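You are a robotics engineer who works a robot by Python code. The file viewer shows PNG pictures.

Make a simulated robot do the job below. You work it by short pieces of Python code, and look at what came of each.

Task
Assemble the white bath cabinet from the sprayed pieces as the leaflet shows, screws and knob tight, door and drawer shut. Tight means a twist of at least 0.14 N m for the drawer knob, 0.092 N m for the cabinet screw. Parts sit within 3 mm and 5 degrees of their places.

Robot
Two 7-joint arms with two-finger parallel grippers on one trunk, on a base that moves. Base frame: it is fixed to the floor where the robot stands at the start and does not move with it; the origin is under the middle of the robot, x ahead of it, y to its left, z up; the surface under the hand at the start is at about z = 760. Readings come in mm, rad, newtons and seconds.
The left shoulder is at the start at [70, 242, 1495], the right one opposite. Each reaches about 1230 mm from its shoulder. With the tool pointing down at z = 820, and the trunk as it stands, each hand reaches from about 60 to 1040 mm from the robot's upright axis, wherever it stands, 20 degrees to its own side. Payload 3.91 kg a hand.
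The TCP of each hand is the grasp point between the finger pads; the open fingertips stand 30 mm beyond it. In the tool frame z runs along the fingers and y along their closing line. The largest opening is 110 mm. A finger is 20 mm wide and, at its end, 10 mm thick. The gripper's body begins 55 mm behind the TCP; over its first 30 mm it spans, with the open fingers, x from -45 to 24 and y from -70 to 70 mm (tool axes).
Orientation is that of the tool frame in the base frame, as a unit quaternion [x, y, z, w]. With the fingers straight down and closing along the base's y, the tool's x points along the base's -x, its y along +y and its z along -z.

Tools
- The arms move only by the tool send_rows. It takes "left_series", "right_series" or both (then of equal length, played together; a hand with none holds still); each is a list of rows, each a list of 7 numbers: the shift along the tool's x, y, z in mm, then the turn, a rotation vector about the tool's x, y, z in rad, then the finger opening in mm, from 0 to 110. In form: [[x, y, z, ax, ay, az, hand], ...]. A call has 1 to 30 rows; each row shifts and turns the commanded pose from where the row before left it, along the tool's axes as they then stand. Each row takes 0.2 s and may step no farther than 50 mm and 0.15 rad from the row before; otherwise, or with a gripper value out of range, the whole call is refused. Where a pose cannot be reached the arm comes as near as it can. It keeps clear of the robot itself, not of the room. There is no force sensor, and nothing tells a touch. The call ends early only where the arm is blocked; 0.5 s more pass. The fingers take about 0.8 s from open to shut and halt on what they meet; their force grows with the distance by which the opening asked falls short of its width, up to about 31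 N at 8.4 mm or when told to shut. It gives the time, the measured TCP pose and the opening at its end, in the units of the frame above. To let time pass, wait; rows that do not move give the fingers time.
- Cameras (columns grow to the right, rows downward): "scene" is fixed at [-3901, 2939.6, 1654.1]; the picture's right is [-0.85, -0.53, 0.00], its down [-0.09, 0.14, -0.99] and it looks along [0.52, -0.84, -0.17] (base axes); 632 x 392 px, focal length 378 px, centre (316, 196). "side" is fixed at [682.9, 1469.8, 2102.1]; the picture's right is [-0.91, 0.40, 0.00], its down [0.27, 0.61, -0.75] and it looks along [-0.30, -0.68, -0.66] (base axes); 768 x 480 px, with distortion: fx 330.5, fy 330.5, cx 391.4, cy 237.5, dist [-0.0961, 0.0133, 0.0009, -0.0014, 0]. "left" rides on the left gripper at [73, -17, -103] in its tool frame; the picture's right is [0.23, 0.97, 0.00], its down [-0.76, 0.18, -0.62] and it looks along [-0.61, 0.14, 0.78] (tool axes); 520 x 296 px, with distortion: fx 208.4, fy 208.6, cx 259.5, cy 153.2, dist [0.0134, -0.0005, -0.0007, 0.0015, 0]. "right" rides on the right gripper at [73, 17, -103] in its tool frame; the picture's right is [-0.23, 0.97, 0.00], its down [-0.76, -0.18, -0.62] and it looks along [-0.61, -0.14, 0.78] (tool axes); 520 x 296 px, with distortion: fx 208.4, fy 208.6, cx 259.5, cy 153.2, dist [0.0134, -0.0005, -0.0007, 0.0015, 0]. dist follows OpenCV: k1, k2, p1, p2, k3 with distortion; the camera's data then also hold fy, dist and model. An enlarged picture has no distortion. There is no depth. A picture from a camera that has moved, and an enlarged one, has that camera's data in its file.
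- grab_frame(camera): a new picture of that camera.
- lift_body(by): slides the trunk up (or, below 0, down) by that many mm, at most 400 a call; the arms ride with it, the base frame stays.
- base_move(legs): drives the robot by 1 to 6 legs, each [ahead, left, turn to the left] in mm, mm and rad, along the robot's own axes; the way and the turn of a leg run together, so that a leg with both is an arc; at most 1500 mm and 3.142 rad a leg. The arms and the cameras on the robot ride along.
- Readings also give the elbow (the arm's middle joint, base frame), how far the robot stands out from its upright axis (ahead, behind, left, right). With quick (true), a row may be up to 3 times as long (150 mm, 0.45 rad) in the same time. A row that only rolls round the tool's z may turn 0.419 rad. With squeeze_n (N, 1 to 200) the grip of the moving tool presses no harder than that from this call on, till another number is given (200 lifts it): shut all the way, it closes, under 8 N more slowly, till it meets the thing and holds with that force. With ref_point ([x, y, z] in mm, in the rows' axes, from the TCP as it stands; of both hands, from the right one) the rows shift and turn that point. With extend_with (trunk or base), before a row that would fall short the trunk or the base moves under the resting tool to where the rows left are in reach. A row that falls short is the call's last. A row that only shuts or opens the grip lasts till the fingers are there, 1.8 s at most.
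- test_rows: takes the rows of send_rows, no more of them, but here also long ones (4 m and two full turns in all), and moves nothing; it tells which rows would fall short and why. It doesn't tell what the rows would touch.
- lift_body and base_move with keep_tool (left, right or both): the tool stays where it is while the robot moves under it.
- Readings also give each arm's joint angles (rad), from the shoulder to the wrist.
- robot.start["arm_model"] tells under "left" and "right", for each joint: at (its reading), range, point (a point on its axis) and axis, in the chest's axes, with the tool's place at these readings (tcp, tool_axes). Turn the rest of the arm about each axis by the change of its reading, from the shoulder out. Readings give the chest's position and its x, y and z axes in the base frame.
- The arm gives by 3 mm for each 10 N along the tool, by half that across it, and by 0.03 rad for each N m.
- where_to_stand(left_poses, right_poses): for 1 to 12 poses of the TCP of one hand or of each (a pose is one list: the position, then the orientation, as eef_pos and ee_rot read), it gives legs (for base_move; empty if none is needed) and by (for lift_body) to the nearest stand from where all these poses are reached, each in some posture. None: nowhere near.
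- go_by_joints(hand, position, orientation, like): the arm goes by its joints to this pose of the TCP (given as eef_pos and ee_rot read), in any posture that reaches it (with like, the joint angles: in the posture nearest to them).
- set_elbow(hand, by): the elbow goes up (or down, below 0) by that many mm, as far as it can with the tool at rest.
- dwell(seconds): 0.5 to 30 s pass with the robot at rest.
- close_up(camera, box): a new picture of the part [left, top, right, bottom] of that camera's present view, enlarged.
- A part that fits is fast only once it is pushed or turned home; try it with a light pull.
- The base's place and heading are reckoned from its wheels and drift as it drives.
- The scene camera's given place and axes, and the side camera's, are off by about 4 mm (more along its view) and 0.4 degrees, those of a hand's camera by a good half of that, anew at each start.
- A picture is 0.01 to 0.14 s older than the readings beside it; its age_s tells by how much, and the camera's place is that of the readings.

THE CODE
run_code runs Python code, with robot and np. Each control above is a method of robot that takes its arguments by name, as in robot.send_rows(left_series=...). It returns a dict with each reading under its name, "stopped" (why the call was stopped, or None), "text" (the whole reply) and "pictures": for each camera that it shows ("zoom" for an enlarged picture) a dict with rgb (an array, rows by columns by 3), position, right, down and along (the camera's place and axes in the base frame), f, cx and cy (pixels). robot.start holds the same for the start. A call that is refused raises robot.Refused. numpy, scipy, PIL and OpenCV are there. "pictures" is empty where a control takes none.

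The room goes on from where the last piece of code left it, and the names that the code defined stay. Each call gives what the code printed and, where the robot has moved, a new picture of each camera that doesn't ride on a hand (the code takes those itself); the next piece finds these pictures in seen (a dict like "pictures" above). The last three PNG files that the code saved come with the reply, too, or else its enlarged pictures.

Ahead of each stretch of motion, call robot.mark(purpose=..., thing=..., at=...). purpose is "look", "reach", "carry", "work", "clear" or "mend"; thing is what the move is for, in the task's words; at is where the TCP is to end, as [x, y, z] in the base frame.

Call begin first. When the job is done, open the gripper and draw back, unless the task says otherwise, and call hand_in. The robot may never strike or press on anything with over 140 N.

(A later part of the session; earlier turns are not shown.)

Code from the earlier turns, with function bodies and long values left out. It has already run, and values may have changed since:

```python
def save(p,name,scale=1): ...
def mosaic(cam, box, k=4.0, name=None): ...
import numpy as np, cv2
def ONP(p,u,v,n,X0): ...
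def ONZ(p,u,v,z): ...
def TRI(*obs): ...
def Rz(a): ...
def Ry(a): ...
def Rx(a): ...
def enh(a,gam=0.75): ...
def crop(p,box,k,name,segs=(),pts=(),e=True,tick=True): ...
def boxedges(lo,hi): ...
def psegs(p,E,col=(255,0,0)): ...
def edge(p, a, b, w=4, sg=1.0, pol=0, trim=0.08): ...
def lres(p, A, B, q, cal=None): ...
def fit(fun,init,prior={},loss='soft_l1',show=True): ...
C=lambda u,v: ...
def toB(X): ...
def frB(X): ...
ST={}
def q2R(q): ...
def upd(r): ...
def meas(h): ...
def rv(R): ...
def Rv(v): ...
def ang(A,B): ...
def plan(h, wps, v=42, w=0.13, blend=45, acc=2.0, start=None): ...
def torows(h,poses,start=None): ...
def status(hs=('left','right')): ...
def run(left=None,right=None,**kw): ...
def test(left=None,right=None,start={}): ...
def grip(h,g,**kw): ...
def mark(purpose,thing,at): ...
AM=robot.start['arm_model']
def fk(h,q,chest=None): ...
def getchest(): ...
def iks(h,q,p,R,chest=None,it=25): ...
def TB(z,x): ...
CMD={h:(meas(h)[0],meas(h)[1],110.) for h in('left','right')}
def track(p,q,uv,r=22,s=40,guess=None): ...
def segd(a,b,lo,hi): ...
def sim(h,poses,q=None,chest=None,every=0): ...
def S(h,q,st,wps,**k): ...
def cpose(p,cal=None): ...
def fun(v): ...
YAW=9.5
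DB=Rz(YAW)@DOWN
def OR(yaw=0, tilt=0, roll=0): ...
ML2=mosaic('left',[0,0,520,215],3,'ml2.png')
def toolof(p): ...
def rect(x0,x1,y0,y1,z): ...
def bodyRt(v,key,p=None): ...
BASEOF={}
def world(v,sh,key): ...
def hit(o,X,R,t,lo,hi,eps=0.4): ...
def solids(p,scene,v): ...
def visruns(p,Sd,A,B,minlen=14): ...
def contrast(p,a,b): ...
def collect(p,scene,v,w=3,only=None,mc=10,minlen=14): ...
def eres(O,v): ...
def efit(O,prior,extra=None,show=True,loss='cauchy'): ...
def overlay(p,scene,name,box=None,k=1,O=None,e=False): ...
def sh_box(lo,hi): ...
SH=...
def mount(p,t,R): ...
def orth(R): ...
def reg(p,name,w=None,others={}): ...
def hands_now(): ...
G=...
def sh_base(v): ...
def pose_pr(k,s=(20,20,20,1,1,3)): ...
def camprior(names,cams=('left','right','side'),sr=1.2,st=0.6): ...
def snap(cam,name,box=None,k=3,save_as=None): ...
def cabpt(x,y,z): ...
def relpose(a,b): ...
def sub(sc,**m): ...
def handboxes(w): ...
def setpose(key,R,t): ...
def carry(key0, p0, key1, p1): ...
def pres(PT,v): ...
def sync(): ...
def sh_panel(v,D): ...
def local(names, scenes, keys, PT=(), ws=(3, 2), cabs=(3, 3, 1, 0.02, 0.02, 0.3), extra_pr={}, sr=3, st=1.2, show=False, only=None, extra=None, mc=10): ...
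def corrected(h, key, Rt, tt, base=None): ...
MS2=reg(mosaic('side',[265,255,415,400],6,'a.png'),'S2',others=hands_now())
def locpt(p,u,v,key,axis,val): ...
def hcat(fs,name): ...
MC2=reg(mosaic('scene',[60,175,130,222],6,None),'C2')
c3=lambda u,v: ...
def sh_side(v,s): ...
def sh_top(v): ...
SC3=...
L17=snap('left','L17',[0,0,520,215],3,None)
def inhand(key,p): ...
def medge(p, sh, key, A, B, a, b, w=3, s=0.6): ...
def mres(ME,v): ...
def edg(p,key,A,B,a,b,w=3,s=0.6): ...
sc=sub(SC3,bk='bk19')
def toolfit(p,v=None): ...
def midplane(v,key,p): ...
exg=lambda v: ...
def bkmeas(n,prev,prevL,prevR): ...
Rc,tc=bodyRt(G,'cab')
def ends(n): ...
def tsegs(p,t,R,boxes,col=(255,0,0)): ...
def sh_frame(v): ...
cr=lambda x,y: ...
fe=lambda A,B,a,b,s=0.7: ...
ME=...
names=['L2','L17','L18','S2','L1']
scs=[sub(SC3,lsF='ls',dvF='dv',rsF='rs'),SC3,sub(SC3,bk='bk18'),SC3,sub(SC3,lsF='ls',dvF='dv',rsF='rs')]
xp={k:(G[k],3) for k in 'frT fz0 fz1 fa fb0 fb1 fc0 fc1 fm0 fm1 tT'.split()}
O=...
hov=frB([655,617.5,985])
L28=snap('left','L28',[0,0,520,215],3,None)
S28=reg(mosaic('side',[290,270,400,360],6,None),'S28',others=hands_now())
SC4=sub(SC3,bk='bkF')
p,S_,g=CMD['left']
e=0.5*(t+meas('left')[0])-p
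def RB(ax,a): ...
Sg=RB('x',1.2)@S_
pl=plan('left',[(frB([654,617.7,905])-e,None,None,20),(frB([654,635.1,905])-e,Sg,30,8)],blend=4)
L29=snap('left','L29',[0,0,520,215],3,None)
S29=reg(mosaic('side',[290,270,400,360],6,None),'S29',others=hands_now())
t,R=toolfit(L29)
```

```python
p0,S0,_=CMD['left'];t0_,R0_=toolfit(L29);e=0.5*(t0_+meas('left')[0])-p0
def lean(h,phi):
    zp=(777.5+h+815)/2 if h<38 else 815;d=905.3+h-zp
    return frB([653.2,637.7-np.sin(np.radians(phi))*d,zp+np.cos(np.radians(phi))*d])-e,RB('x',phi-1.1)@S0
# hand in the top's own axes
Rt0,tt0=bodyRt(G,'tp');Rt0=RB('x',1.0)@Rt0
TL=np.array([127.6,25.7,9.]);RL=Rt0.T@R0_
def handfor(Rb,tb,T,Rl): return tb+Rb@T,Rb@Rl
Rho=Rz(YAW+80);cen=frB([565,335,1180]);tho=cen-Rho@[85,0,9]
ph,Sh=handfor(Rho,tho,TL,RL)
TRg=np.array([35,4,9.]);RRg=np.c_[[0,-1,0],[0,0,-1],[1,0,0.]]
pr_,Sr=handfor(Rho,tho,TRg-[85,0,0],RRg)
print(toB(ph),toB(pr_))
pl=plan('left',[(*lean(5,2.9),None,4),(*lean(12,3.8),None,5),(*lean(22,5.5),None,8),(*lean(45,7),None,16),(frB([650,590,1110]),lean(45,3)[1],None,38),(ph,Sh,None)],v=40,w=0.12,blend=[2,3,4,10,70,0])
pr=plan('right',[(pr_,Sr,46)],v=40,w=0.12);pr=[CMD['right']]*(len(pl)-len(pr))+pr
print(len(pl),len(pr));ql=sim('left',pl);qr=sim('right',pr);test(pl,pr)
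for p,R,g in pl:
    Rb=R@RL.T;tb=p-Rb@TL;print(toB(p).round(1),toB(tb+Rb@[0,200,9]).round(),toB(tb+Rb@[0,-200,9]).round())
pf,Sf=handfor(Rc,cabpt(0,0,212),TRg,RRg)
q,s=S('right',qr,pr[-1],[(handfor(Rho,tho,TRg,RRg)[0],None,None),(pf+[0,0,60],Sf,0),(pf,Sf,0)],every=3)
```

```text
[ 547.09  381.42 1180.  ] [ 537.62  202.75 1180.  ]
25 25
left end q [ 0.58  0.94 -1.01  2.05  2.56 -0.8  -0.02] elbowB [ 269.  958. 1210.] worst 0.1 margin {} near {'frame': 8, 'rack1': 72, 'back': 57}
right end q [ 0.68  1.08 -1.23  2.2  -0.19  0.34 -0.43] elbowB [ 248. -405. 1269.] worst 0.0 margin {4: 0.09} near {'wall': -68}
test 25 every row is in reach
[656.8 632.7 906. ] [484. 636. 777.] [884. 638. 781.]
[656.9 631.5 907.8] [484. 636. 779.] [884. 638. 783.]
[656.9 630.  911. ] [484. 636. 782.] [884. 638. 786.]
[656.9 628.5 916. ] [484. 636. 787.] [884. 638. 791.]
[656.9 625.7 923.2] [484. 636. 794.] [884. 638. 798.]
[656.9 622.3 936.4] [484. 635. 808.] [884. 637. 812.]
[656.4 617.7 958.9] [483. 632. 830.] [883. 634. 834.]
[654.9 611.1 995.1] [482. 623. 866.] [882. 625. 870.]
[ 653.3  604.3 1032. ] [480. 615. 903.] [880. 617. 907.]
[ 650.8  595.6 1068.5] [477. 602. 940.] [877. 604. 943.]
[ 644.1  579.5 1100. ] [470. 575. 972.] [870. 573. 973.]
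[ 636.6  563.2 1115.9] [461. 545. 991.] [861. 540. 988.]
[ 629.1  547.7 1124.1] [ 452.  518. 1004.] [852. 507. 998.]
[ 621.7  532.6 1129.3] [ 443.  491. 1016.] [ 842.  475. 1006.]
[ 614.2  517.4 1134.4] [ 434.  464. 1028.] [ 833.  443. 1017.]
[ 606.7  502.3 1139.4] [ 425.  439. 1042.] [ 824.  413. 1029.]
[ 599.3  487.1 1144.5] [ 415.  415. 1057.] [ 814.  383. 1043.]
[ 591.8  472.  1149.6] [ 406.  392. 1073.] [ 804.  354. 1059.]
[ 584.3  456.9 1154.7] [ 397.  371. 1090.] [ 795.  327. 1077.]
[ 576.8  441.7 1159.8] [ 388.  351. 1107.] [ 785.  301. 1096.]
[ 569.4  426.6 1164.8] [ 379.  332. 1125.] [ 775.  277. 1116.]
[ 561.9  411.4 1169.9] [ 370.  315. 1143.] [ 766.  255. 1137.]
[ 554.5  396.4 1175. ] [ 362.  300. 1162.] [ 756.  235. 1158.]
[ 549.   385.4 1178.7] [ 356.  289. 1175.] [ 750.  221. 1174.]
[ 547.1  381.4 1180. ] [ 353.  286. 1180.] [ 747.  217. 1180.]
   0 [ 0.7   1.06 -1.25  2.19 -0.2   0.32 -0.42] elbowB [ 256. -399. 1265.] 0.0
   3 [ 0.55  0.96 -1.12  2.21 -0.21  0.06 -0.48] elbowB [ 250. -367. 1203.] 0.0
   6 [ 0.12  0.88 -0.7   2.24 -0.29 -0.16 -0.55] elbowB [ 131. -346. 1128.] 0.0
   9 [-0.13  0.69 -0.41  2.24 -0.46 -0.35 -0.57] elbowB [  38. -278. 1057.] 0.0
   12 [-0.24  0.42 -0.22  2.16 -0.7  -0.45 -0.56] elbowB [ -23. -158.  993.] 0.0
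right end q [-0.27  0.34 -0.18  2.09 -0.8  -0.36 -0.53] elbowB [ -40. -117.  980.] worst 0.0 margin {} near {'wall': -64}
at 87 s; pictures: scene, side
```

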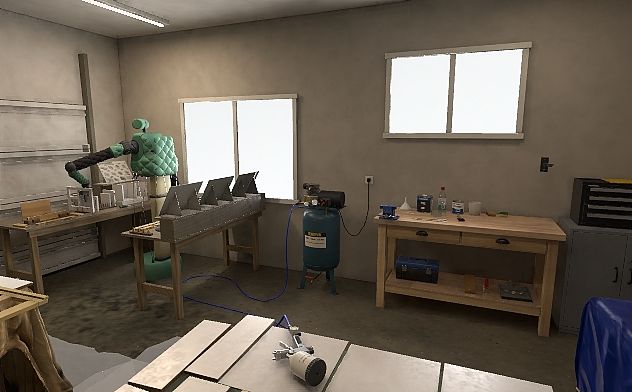

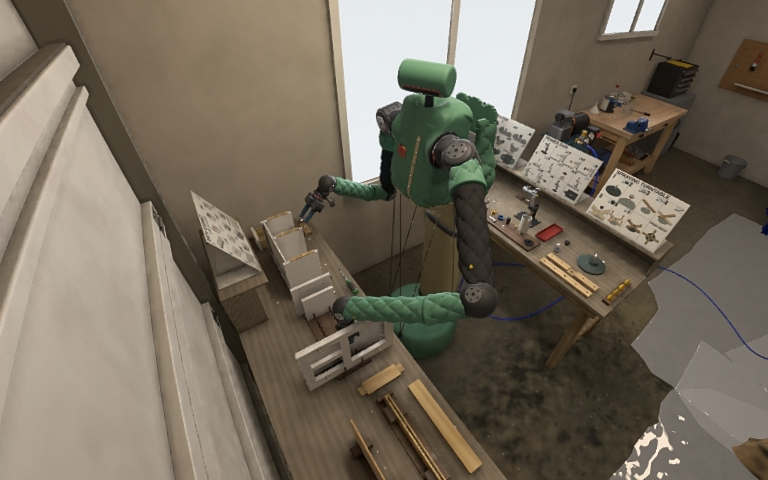

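```python
def family(h,p,R,q0,n=60,step=0.06):
    out=[]
    q,e=iks(h,q0,p,R,it=200)
    for sg in(1,-1):
        qq=q.copy();prev=None;seq=[]
        for i in range(n):
            p0,R0,pts,ax=fk(h,qq);J=np.r_[np.cross(ax,p0-pts).T/1000,ax.T*0.3];nv=np.linalg.svd(J)[2][-1]
            nv=nv*sg*np.sign(nv[2] if abs(nv[2])>1e-6 else 1) if prev is None else nv*np.sign(nv@prev);prev=nv
            rg=np.array(AM[h]['range']);q2=qq+step*nv
            if (q2<rg[:,0]).any() or (q2>rg[:,1]).any(): break
            qq,e=iks(h,q2,p,R);seq.append(qq)
        out=out+seq if sg==1 else seq[::-1]+[q]+out
    return out
def showfam(h,F,k=5):
    for q in F[::k]: print(q,toB(fk(h,q)[2][3]).round())
F=family('right',pr_,Sr,np.array([0,0.4,-0.2,2.2,1.3,-1.2,-1.8]));showfam('right',F)
print()
F2=family('right',pr_,Sr,np.array([0,0.4,-0.2,2.2,-1.3,-1.2,0]));showfam('right',F2)
print(ST['right_joint angles'])
```

```text
[ 0.29  0.94 -0.75  2.2   2.3  -0.48 -2.98] [ 182. -367. 1167.]
[ 0.19  0.86 -0.61  2.2   2.13 -0.56 -2.85] [ 157. -341. 1128.]
[ 0.09  0.75 -0.46  2.2   1.99 -0.68 -2.74] [ 130. -301. 1082.]
[ 0.02  0.61 -0.33  2.2   1.86 -0.84 -2.66] [ 103. -245. 1036.]
[-0.03  0.45 -0.2   2.2   1.75 -1.01 -2.6 ] [  80. -173.  993.]
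[-0.06  0.28 -0.08  2.2   1.66 -1.2  -2.58] [ 66. -88. 962.]
[-0.06  0.1   0.03  2.2   1.57 -1.39 -2.57] [ 63.   4. 945.]
[-0.05 -0.09  0.14  2.2   1.49 -1.59 -2.58] [ 71.  98. 944.]
[-0.01 -0.26  0.25  2.2   1.4  -1.78 -2.6 ] [ 89. 187. 960.]

[ 1.75  0.86 -2.54  2.2  -1.95 -0.72  1.51] [ 426. -342. 1522.]
[ 1.63  0.95 -2.37  2.2  -2.07 -0.61  1.6 ] [ 394. -371. 1478.]
[ 1.5   1.02 -2.19  2.2  -2.21 -0.52  1.71] [ 366. -390. 1439.]
[ 1.36  1.06 -2.03  2.2  -2.36 -0.45  1.83] [ 342. -400. 1406.]
[ 1.22  1.08 -1.87  2.2  -2.51 -0.4   1.97] [ 322. -407. 1377.]
[ 1.1   1.1  -1.72  2.2  -2.68 -0.37  2.12] [ 304. -410. 1351.]
[ 0.97  1.1  -1.58  2.2  -2.85 -0.35  2.28] [ 288. -411. 1328.]
[-0.18, 0.272, -0.054, 2.414, 0.113, -1.422, 0.236]
at 87 s; pictures: none, as the robot has not moved
```

```python
for al,cenB in[(45,[590,300,1160]),(60,[580,310,1160]),(70,[575,330,1160])]:
    print('--- alpha',al)
    Rho=Rz(YAW+al);cen=frB(cenB);tho=cen-Rho@[85,0,9]
    ph,Sh=handfor(Rho,tho,TL,RL);pr_,Sr=handfor(Rho,tho,TRg-[85,0,0],RRg)
    pl=plan('left',[(*lean(5,2.9),None,4),(*lean(12,3.8),None,5),(*lean(22,5.5),None,8),(*lean(45,7),None,16),(frB([650,590,1110]),lean(45,3)[1],None,38),(ph,Sh,None)],v=40,w=0.12,blend=[2,3,4,10,70,0])
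    sim('left',pl);print(len(pl))
    pr=plan('right',[(pr_,Sr,46)],v=40,w=0.12);qr=sim('right',pr)
    F=family('right',pr_,Sr,np.array([0,0.4,-0.2,2.2,1.3,-1.2,-1.8]));q0=min(F,key=lambda q:abs(toB(fk('right',q)[2][3])[1]+110));print('like',q0)
    for q in(qr,q0):
        q,s=S('right',q,pr[-1],[(handfor(Rho,tho,TRg,RRg)[0],None,None),(pf+[0,0,60],Sf,0),(pf,Sf,0)])
```

```text
--- alpha 45
left end q [ 0.83  0.67 -1.15  1.67  2.58 -1.47 -0.03] elbowB [ 400.  849. 1196.] worst 0.1 margin {} near {'frame': 9, 'rack1': 72, 'back': 57}
26
right end q [-0.01  0.87 -0.7   2.41 -0.41 -0.28 -0.56] elbowB [  81. -342. 1117.] worst 0.0 margin {4: 0.06} near {'wall': -7}
like [-0.33  0.33 -0.22  2.41  0.99 -0.55 -2.23]
right end q [-0.25  0.42 -0.24  2.09 -0.89 -0.42 -0.37] elbowB [ -28. -156.  993.] worst 0.0 margin {4: 0.11} near {'wall': -2}
right end q [-0.28 -0.09  0.12  2.09  0.55 -0.27 -2.15] elbowB [-53.  99. 956.] worst 0.0 margin {4: 0.11} near {}
--- alpha 60
left end q [ 0.73  0.78 -1.1   1.83  2.57 -1.19 -0.03] elbowB [ 345.  898. 1194.] worst 0.1 margin {} near {'frame': 8, 'rack1': 72, 'back': 57}
26
right end q [ 0.2   1.02 -0.84  2.33 -0.22 -0.   -0.57] elbowB [ 143. -389. 1186.] worst 0.0 margin {4: 0.08} near {'wall': -54}
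like [-0.24  0.33 -0.12  2.33  1.42 -0.82 -2.51]
right end q [-0.26  0.36 -0.19  2.09 -0.82 -0.37 -0.48] elbowB [ -37. -127.  983.] worst 0.0 margin {} near {'wall': -49}
right end q [-0.27 -0.14  0.15  2.09  0.68 -0.31 -2.33] elbowB [-48. 128. 958.] worst 0.0 margin {} near {}
--- alpha 70
left end q [ 0.65  0.87 -1.06  1.92  2.57 -1.01 -0.05] elbowB [ 304.  933. 1201.] worst 0.1 margin {} near {'frame': 9, 'rack1': 72, 'back': 57}
25
right end q [ 0.45  1.05 -1.06  2.25 -0.18  0.16 -0.53] elbowB [ 202. -398. 1225.] worst 0.0 margin {4: 0.09} near {'wall': -63}
like [-0.15  0.33 -0.13  2.25  1.56 -0.97 -2.58]
right end q [-0.26  0.35 -0.18  2.09 -0.8  -0.36 -0.51] elbowB [ -39. -120.  981.] worst 0.0 margin {} near {'wall': -57}
right end q [-0.27 -0.16  0.16  2.09  0.71 -0.32 -2.37] elbowB [-47. 135. 959.] worst 0.0 margin {} near {}
at 87 s; pictures: none, as the robot has not moved
```

```python
Rho=Rz(YAW+55);cen=frB([585,320,1165]);tho=cen-Rho@[85,0,9]
ph,Sh=handfor(Rho,tho,TL,RL);pr_,Sr=handfor(Rho,tho,TRg-[85,0,0],RRg)
pl=plan('left',[(*lean(5,2.9),None,4),(*lean(12,3.8),None,5),(*lean(22,5.5),None,8),(*lean(45,7),None,16),(frB([650,590,1110]),lean(45,3)[1],None,38),(ph,Sh,None)],v=40,w=0.12,blend=[2,3,4,10,70,0])
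for p,R,g in pl[8:]:
    Rb=R@RL.T;tb=p-Rb@TL;print(toB(p).round(1),toB(tb+Rb@[0,200,9]).round(),toB(tb+Rb@[0,-200,9]).round(),toB(tb+Rb@[170,-200,9]).round())
F=family('right',pr_,Sr,np.array([0,0.4,-0.2,2.2,1.3,-1.2,-1.8]));q0=min(F,key=lambda q:abs(toB(fk('right',q)[2][3])[1]+230));print('like',q0)
q,s=S('right',q0,(pr_,Sr,46),[(handfor(Rho,tho,TRg,RRg)[0],None,None),(pf+[0,0,60],Sf,0),(pf,Sf,0)],every=2)
qa=np.array(ST['right_joint angles'])
for t in np.linspace(0,1,9):
    p,R,pts,ax=fk('right',qa+(q0-qa)*t);print(toB(p).round(),'tip',toB(p+R@[0,0,30]).round(),'cam',toB(p+R@[85,17,-110]).round(),'el',toB(pts[3]).round())
```

```text
[ 653.5  605.1 1027.7] [480. 616. 899.] [880. 618. 903.] [ 879.  602. 1072.]
[ 651.6  597.1 1063.9] [478. 605. 935.] [878. 606. 938.] [ 877.  595. 1108.]
[ 647.5  581.5 1096.1] [471. 582. 971.] [871. 574. 965.] [ 874.  578. 1135.]
[ 643.   565.1 1112.3] [463. 558. 994.] [862. 537. 976.] [ 870.  558. 1144.]
[ 638.7  549.6 1119.9] [ 454.  536. 1008.] [852. 500. 980.] [ 867.  539. 1145.]
[ 634.5  534.6 1123.8] [ 446.  516. 1020.] [841. 463. 984.] [ 863.  518. 1143.]
[ 630.3  519.5 1127.6] [ 438.  497. 1033.] [829. 426. 990.] [ 859.  498. 1141.]
[ 626.1  504.5 1131.3] [ 429.  478. 1046.] [817. 390. 998.] [ 854.  476. 1140.]
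[ 621.9  489.5 1135.1] [ 422.  461. 1059.] [ 804.  355. 1009.] [ 849.  454. 1139.]
[ 617.7  474.4 1138.8] [ 414.  445. 1073.] [ 791.  321. 1022.] [ 843.  432. 1139.]
[ 613.5  459.4 1142.6] [ 407.  430. 1087.] [ 778.  289. 1037.] [ 838.  410. 1140.]
[ 609.3  444.3 1146.4] [ 400.  417. 1101.] [ 764.  258. 1054.] [ 832.  387. 1142.]
[ 605.1  429.3 1150.1] [ 394.  404. 1114.] [ 751.  229. 1074.] [ 825.  364. 1145.]
[ 600.9  414.3 1153.9] [ 388.  393. 1128.] [ 738.  202. 1095.] [ 819.  341. 1149.]
[ 596.7  399.2 1157.6] [ 382.  382. 1141.] [ 724.  177. 1117.] [ 812.  319. 1153.]
[ 592.5  384.3 1161.3] [ 377.  373. 1153.] [ 712.  155. 1141.] [ 805.  296. 1159.]
[ 589.5  373.7 1164. ] [ 374.  367. 1162.] [ 703.  141. 1158.] [ 800.  281. 1163.]
[ 588.4  369.6 1165. ] [ 372.  365. 1165.] [ 700.  136. 1165.] [ 798.  275. 1165.]
like [-0.18  0.58 -0.35  2.37  1.21 -0.45 -2.23]
   0 [-0.17  0.56 -0.35  2.36  1.18 -0.46 -2.22] elbowB [  15. -219. 1019.] 0.0
   2 [-0.11  0.39 -0.37  2.29  0.98 -0.53 -2.13] elbowB [  40. -136.  978.] 0.0
   4 [-0.21  0.28 -0.22  2.28  0.79 -0.49 -2.07] elbowB [-14. -84. 966.] 0.0
   6 [-0.27  0.13 -0.08  2.26  0.63 -0.46 -2.04] elbowB [-47. -12. 957.] 0.0
   8 [-0.27 -0.03  0.06  2.21  0.48 -0.42 -2.03] elbowB [-48.  72. 953.] 0.0
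   10 [-0.28 -0.07  0.1   2.1   0.46 -0.28 -2.05] elbowB [-53.  90. 955.] 0.0
right end q [-0.28 -0.06  0.1   2.09  0.46 -0.26 -2.05] elbowB [-55.  85. 955.] worst 0.0 margin {} near {}
[ 550.   24. 1092.] tip [ 571.   24. 1071.] cam [ 412.   41. 1109.] el [  2. -87. 964.]
[ 556.   62. 1097.] tip [ 579.   67. 1078.] cam [ 420.   32. 1102.] el [   3. -106.  970.]
[ 556.   97. 1105.] tip [ 579.  107. 1087.] cam [ 435.   28. 1098.] el [   3. -124.  976.]
[ 551.  130. 1113.] tip [ 573.  144. 1099.] cam [ 455.   30. 1097.] el [   4. -143.  983.]
[ 543.  158. 1123.] tip [ 564.  175. 1111.] cam [ 475.   37. 1101.] el [   5. -161.  990.]
[ 532.  180. 1135.] tip [ 552.  201. 1125.] cam [ 492.   48. 1109.] el [   6. -179.  998.]
[ 521.  196. 1146.] tip [ 540.  219. 1140.] cam [ 504.   60. 1121.] el [   7. -196. 1007.]
[ 512.  207. 1156.] tip [ 529.  231. 1153.] cam [ 510.   69. 1134.] el [   8. -213. 1016.]
[ 504.  212. 1165.] tip [ 521.  236. 1165.] cam [ 511.   73. 1148.] el [   9. -230. 1026.]
at 87 s; pictures: none, as the robot has not moved
```

```python
mark('carry','top panel',ph)
run(pl)
S30=reg(mosaic('side',[240,170,400,330],6,None),'S30',others=hands_now())
t,R=meas('left');G['tp30']=np.zeros(6);Rb=R@RL.T;setpose('tp30',Rb,t-Rb@TL);print(G['tp30'])
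sc=sub(SC4,tp='tp30');overlay(S30,sc,'a.png',k=1.2)
```

```text
STOPPED t: 89.3
left_eef_pos: [537.0, 730.8, 923.0]
left_ee_rot: [-0.085, 0.996, 0.025, -0.008]
left_width: 17.8
left_joint angles: [1.014, 0.974, -1.597, 1.82, 1.094, -1.237, 0.958]
left_elbow: [188.4, 1012.6, 1316.9]
right_eef_pos: [547.2, 120.1, 1097.7]
right_ee_rot: [-0.078, 0.921, 0.031, 0.381]
right_width: 43.9
right_joint angles: [-0.182, 0.272, -0.054, 2.41, 0.113, -1.417, 0.236]
right_elbow: [22.3, -82.5, 973.6]
left joints allow a turn about the tool's z of: [4.014, -2.094]
trunk travel left (down, up): [-940.0, 0.0]
robot x, y, heading: [-54.7, 295.7, 0.165]
stands out: [722.0, 270.0, 757.0, 460.0]
chest position: [-48.6, 300.7, 1495.9]
chest axes: [[0.9868, 0.1616, -0.0062], [-0.1617, 0.9868, -0.0026], [0.0057, 0.0036, 1.0]]
stopped in row 8 (left hand): the arm was blocked; the commanded pose is now the measured one
left pos [537.  730.8 923. ] B [650.25 632.15 923.  ] err [  17.69  269.12 -242.  ] rot err mrad [1626.4 -222.6  471.2] w 17.8 q [1.014, 0.974, -1.597, 1.82, 1.094, -1.237, 0.958] elbow [188.4, 1012.6, 1316.9]
Traceback (most recent call last):
  File "code67", line 3, in <module>
    run(pl)
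    ~~~^^^^
RuntimeError: stopped
at 89 s; pictures: scene, side
```

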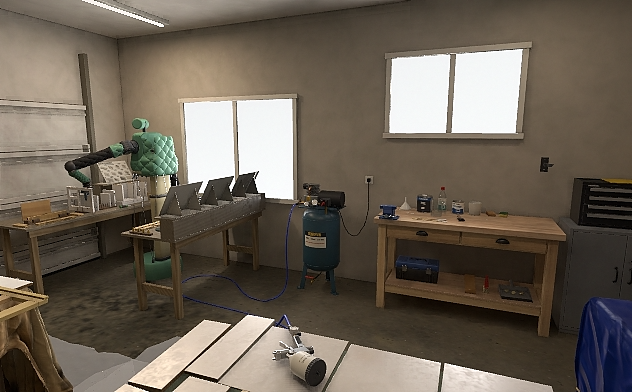

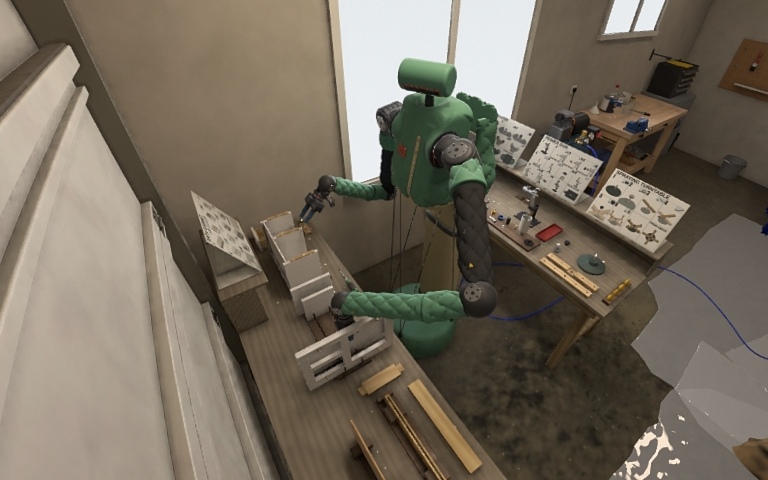

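```python
CMD['left']=(*meas('left'),0.)
t,R=meas('left');print(toB(t),np.degrees(Rz(-YAW)@rv(R@DB.T)))
L30=snap('left','L30',[0,0,520,215],3,None);S30=reg(mosaic('side',[280,270,410,400],6,None),'S30',others=hands_now())
C30=reg(mosaic('scene',[60,170,120,222],6,None),'C30');save(C30,'c.png',3)
overlay(L30,SC4,'a.png');crop(S30,[0,0,780,780],1.4,'b.png',tsegs(S30,t,R,[([-24,-54,-103],[24,54,-55])])+psegs(S30,world(G,'frame','fr')[:12],(0,255,255)))
```

```text
[650.25 632.15 923.  ] [2.93 0.68 0.26]
at 89 s; pictures: c.png, a.png, b.png
```

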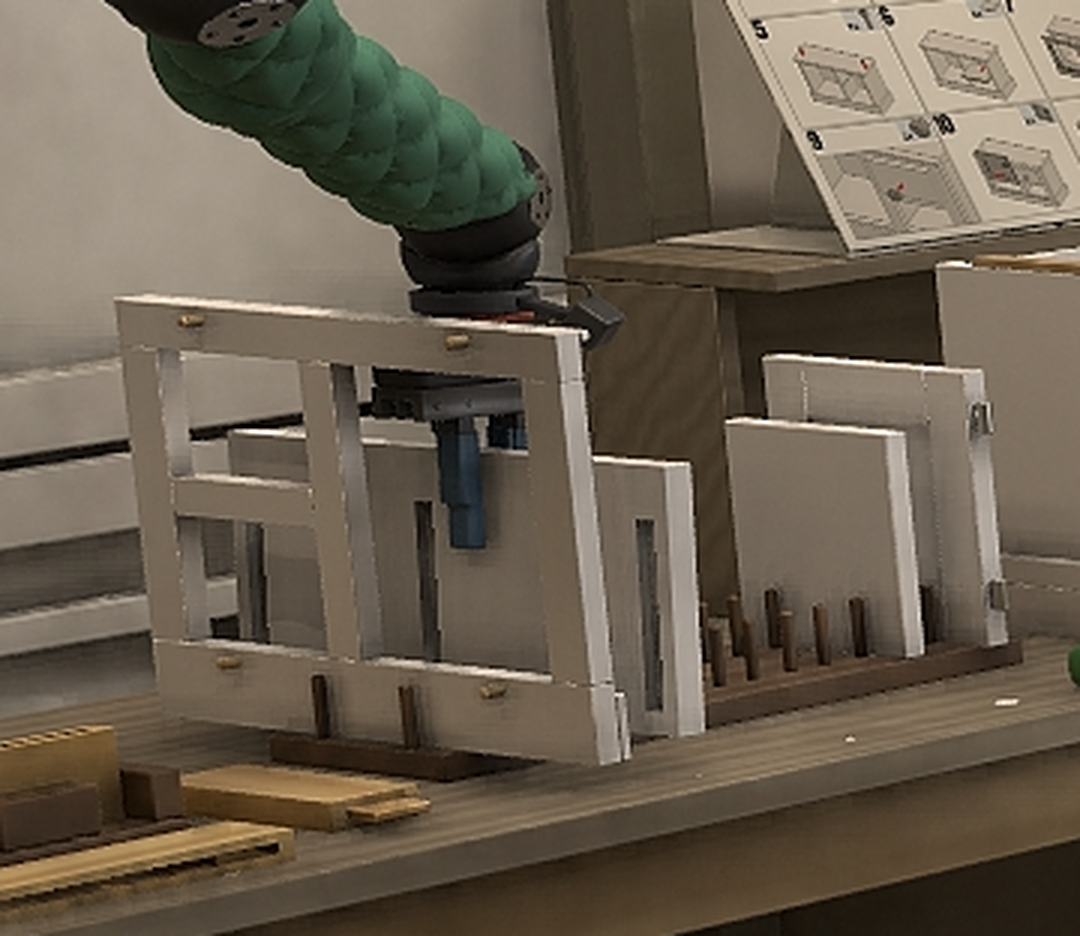

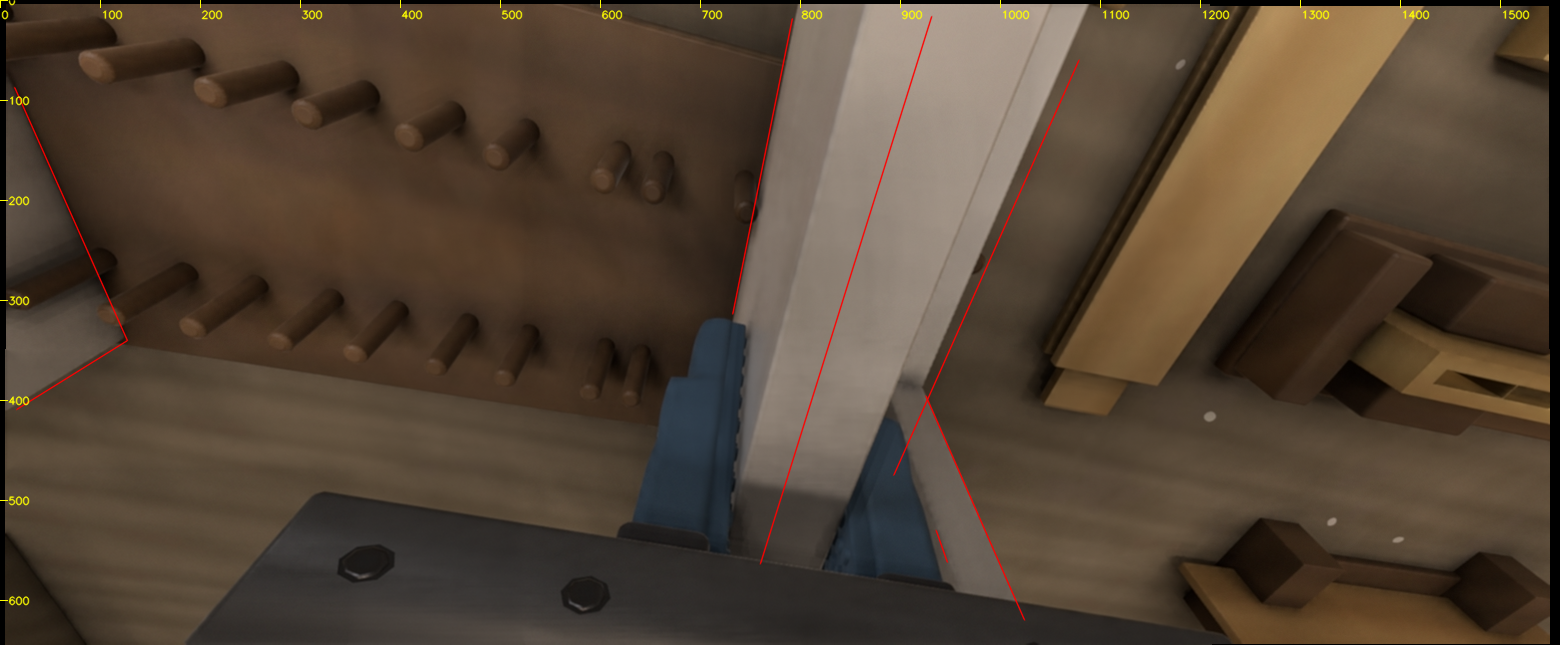

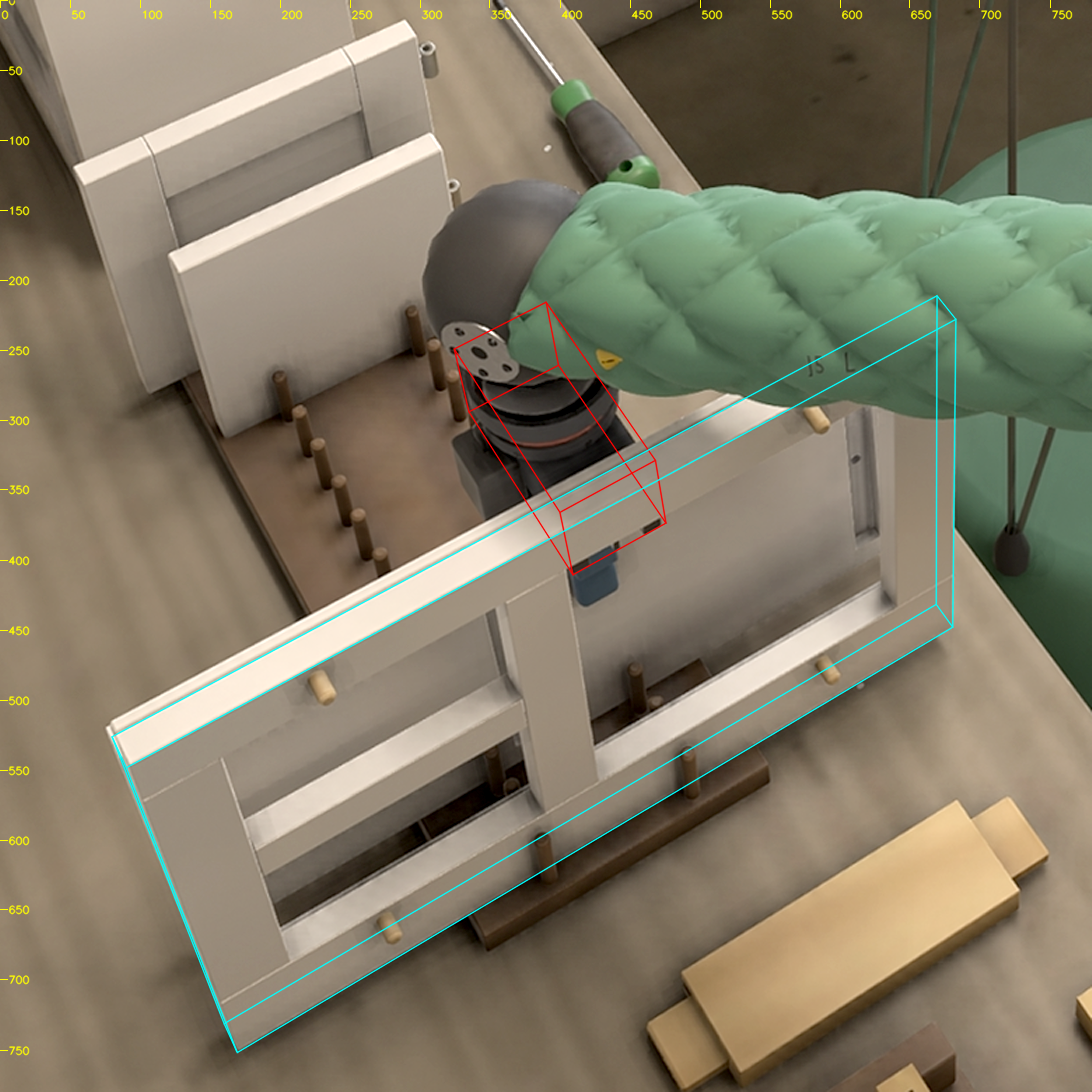

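```python
BASEOF['tp30']=BASEOF['tp'];G['tp30']=G['tp']+[0,0,9,2.9,0,0]
local(['L30'],[SC4],{},ws=(8,4,2),only=['sh','fr','do'],show=True)
T_=lambda v:v['tT']
ME=[edg(L30,'tp30',[170,-100,18],[170,100,18],(864,15),(738,490),w=5,s=1.5),edg(L30,'tp30',[170,-100,0],[170,100,0],(1047,15),(850,485),w=5),edg(L30,'tp30',[0,-100,18],[0,100,18],(795,15),(736,310),w=5)]
efit([],{'tp30':(G['tp30'].copy(),[2,3,6,2,2,.5])},lambda v:mres(ME,v))
sc=sub(SC4,tp='tp30')
O=local(['S30','L30'],[sc]*2,{'tp30':[3,2,4,1,1,.4],'fr':[1,1,.5,.5,.2,.2]},ws=(5,3,2),extra=lambda v:mres(ME,v),show=True)
t,R=toolfit(L30);Rb,tb=bodyRt(G,'tp30');print('tcp',toB(t),'in board',Rb.T@(t-tb),np.degrees(rv(RL.T@Rb.T@R)))
for y in(40,-40): print('bottom at peg',toB(tb+Rb@[0,y,9]))
overlay(S30,sc,'a.png',box=[50,250,720,780],k=1.6,O=O)
tl,Rl=toolfit(L28)
crop(L28,[1180,380,1560,645],3,'b.png')
crop(MC2,[165,65,215,115],14,'c.png')
```

```text
dp_L30 [3.4, -0.71, -1.03, 0.73, 0.53, 1.2] +- [2.27, 2.08, 1.26, 0.43, 0.75, 0.44]
rms 0.88 max 1.98
tp30 [679.16, 648.41, 782.35, 3.01, -0.06, 0.11] +- [2.0, 0.27, 1.08, 0.08, 0.62, 0.21]
rms 0.3 max 0.69
tp30 [677.12, 648.11, 785.12, 3.36, 0.27, 0.29] +- [0.3, 0.36, 0.52, 0.1, 0.11, 0.08]
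fr [678.89, 701.35, 827.45, 0.11, 0.18, 0.26] +- [0.27, 0.39, 0.45, 0.09, 0.08, 0.07]
dp_S30 [0.1, 0.0, 0.0, 0.07, 0.22, 0.04] +- [0.39, 0.42, 0.41, 0.61, 0.69, 0.67]
dp_L30 [7.87, -0.29, 0.42, 0.54, -0.76, 2.32] +- [1.79, 2.06, 1.13, 0.49, 0.57, 0.53]
rms 1.27 max 4.12
tcp [651.41 630.93 924.47] in board [139.99  26.44   8.87] [-0.03 -0.19 -0.06]
bottom at peg [637.17 638.92 784.78]
bottom at peg [717.16 639.33 784.41]
at 89 s; pictures: a.png, b.png, c.png
```

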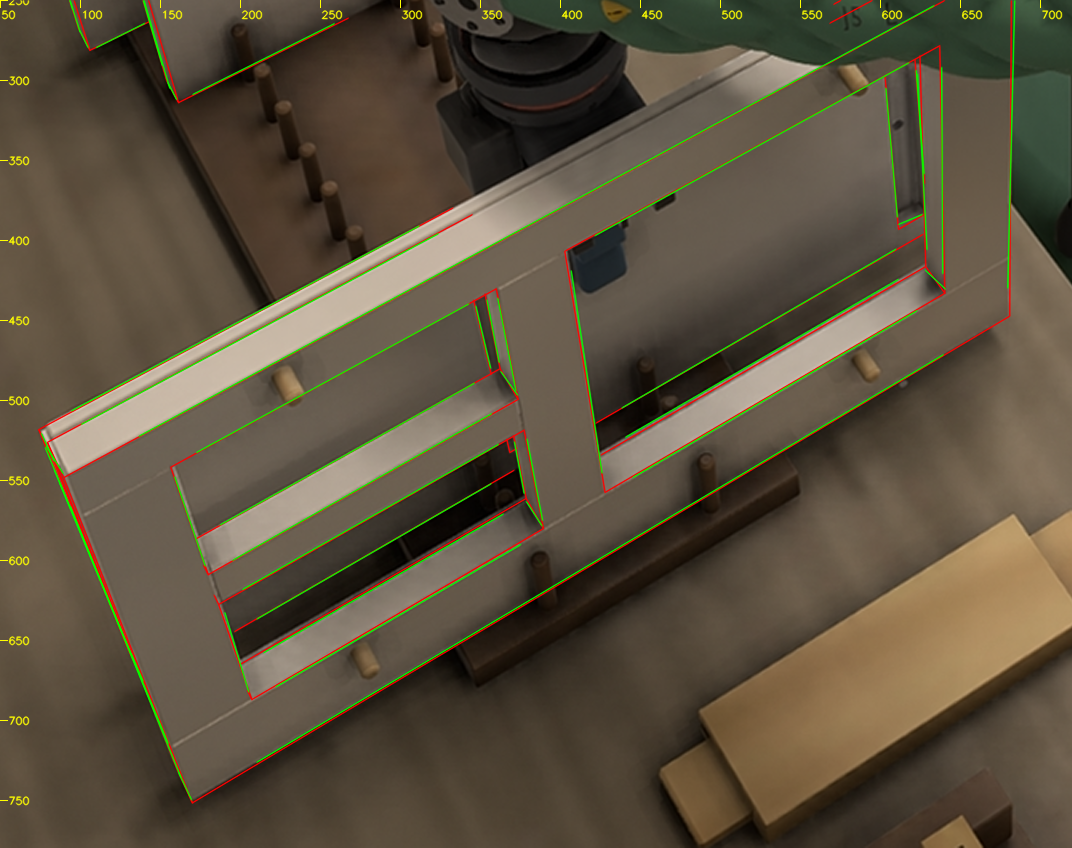

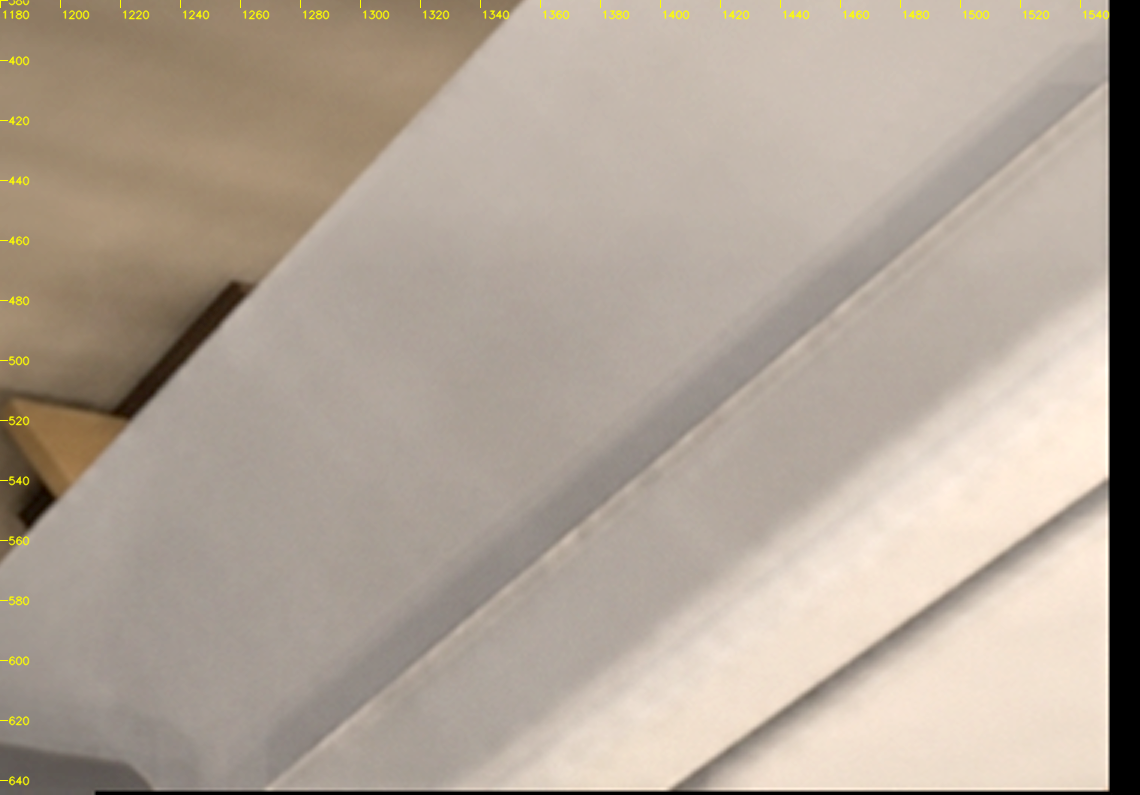

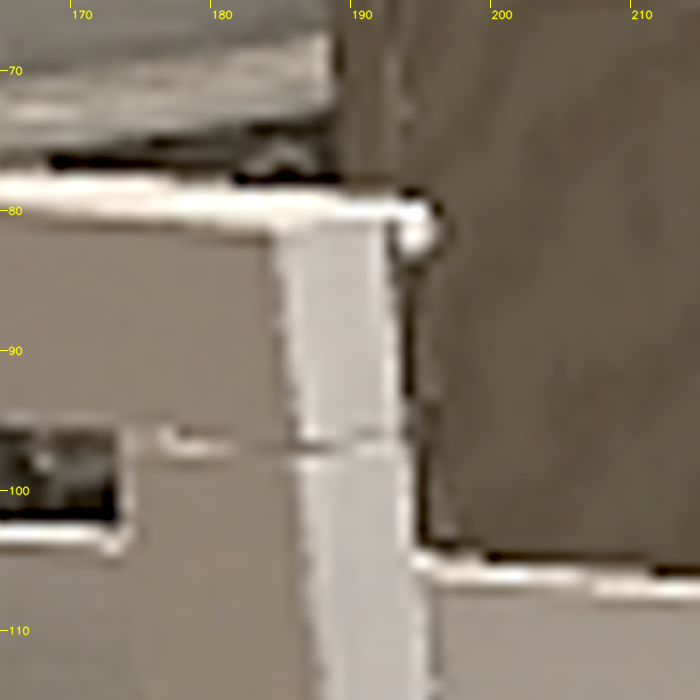

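```python
P0,S0,_=CMD['left'];Rb,tb=bodyRt(G,'tp30');updir=Rb[:,0];mid0=tb+Rb@[0,26,9]
def lean2(dh,dphi):
    piv=mid0+updir*min((815-784.6+dh)/2,30.4);D=RB('x',dphi)
    return piv+D@(P0-piv)+D@updir*dh,D@S0
mark('mend','top panel',lean2(40,1.8)[0])
run(plan('left',[(*lean2(1,-0.35),None,1.5),(*lean2(7,-0.15),None,3),(*lean2(12,0.45),None,3)],blend=1,w=0.5))
L31=snap('left','L31',[200,0,420,215],3,None)
crop(L31,[0,0,660,645],1,'a.png');crop(L30,[600,0,1260,645],1,'b.png')
```

```text
t 90.8 rows 5
left pos [537.2 728.  931.4] B [649.99 629.35 931.4 ] err [-0.14 -1.12 -3.53] rot err mrad [ 3.3  9.7 -1.8] w 18.0 q [1.023, 0.976, -1.592, 1.831, 1.101, -1.264, 0.96] elbow [183.0, 1014.8, 1320.5]
at 91 s; pictures: scene, side, a.png, b.png
```

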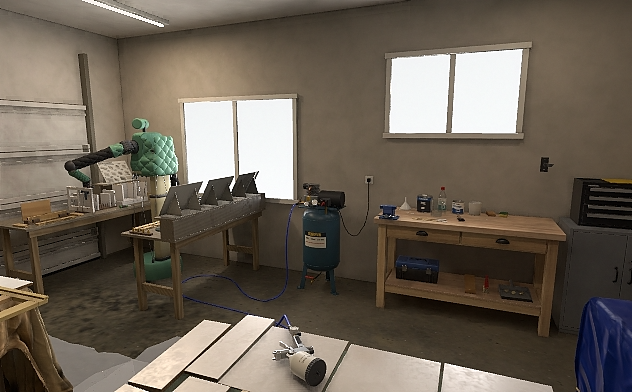

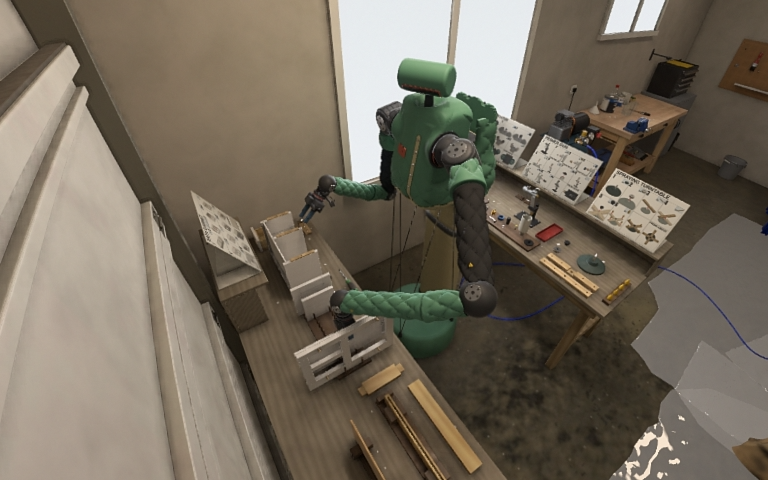

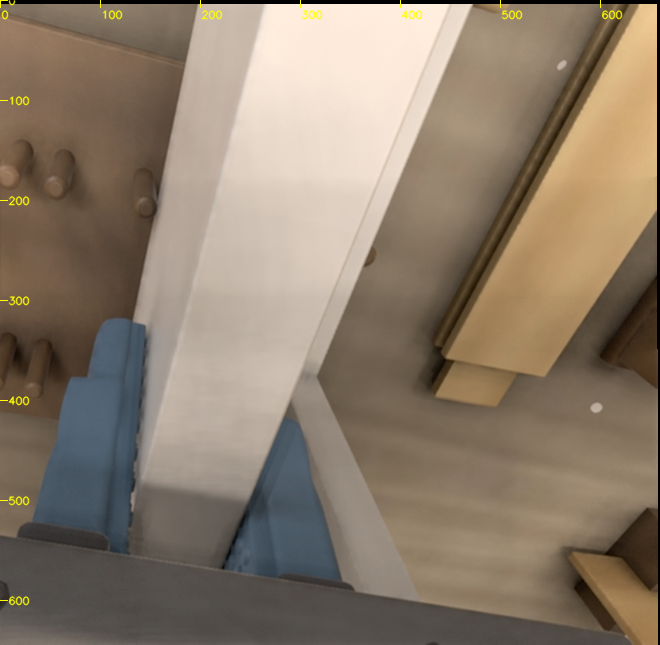

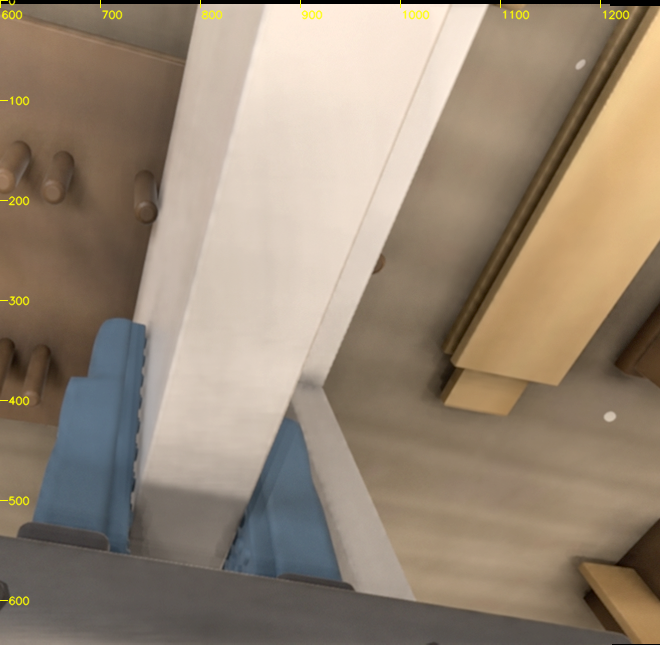

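```python
run(plan('left',[(*lean2(20,0.9),None,4),(*lean2(34,1.5),None,6),(*lean2(56,2.2),None,10)],blend=2,w=0.5))
L32=snap('left','L32',[200,0,420,215],3,None);S32=reg(mosaic('side',[280,260,410,400],6,None),'S32',others=hands_now())
BASEOF['tp32']=BASEOF['tp'];G['tp32']=G['tp30'].copy();carry('tp30',L30,'tp32',L32);print(G['tp32'])
overlay(L32,sub(SC4,tp='tp32'),'a.png');overlay(S32,sub(SC4,tp='tp32'),'b.png',k=1.2)
```

```text
t 92.7 rows 7
left pos [538.1 720.9 977.9] B [649.7 622.2 977.9] err [-0.75 -0.52 -0.56] rot err mrad [ 9.8 -0.2 -0.2] w 18.0 q [1.061, 0.988, -1.569, 1.897, 1.103, -1.354, 0.997] elbow [188.5, 1017.4, 1336.3]
[676.04 643.76 839.69   5.42   0.33   0.28]
at 93 s; pictures: scene, side, a.png, b.png
```

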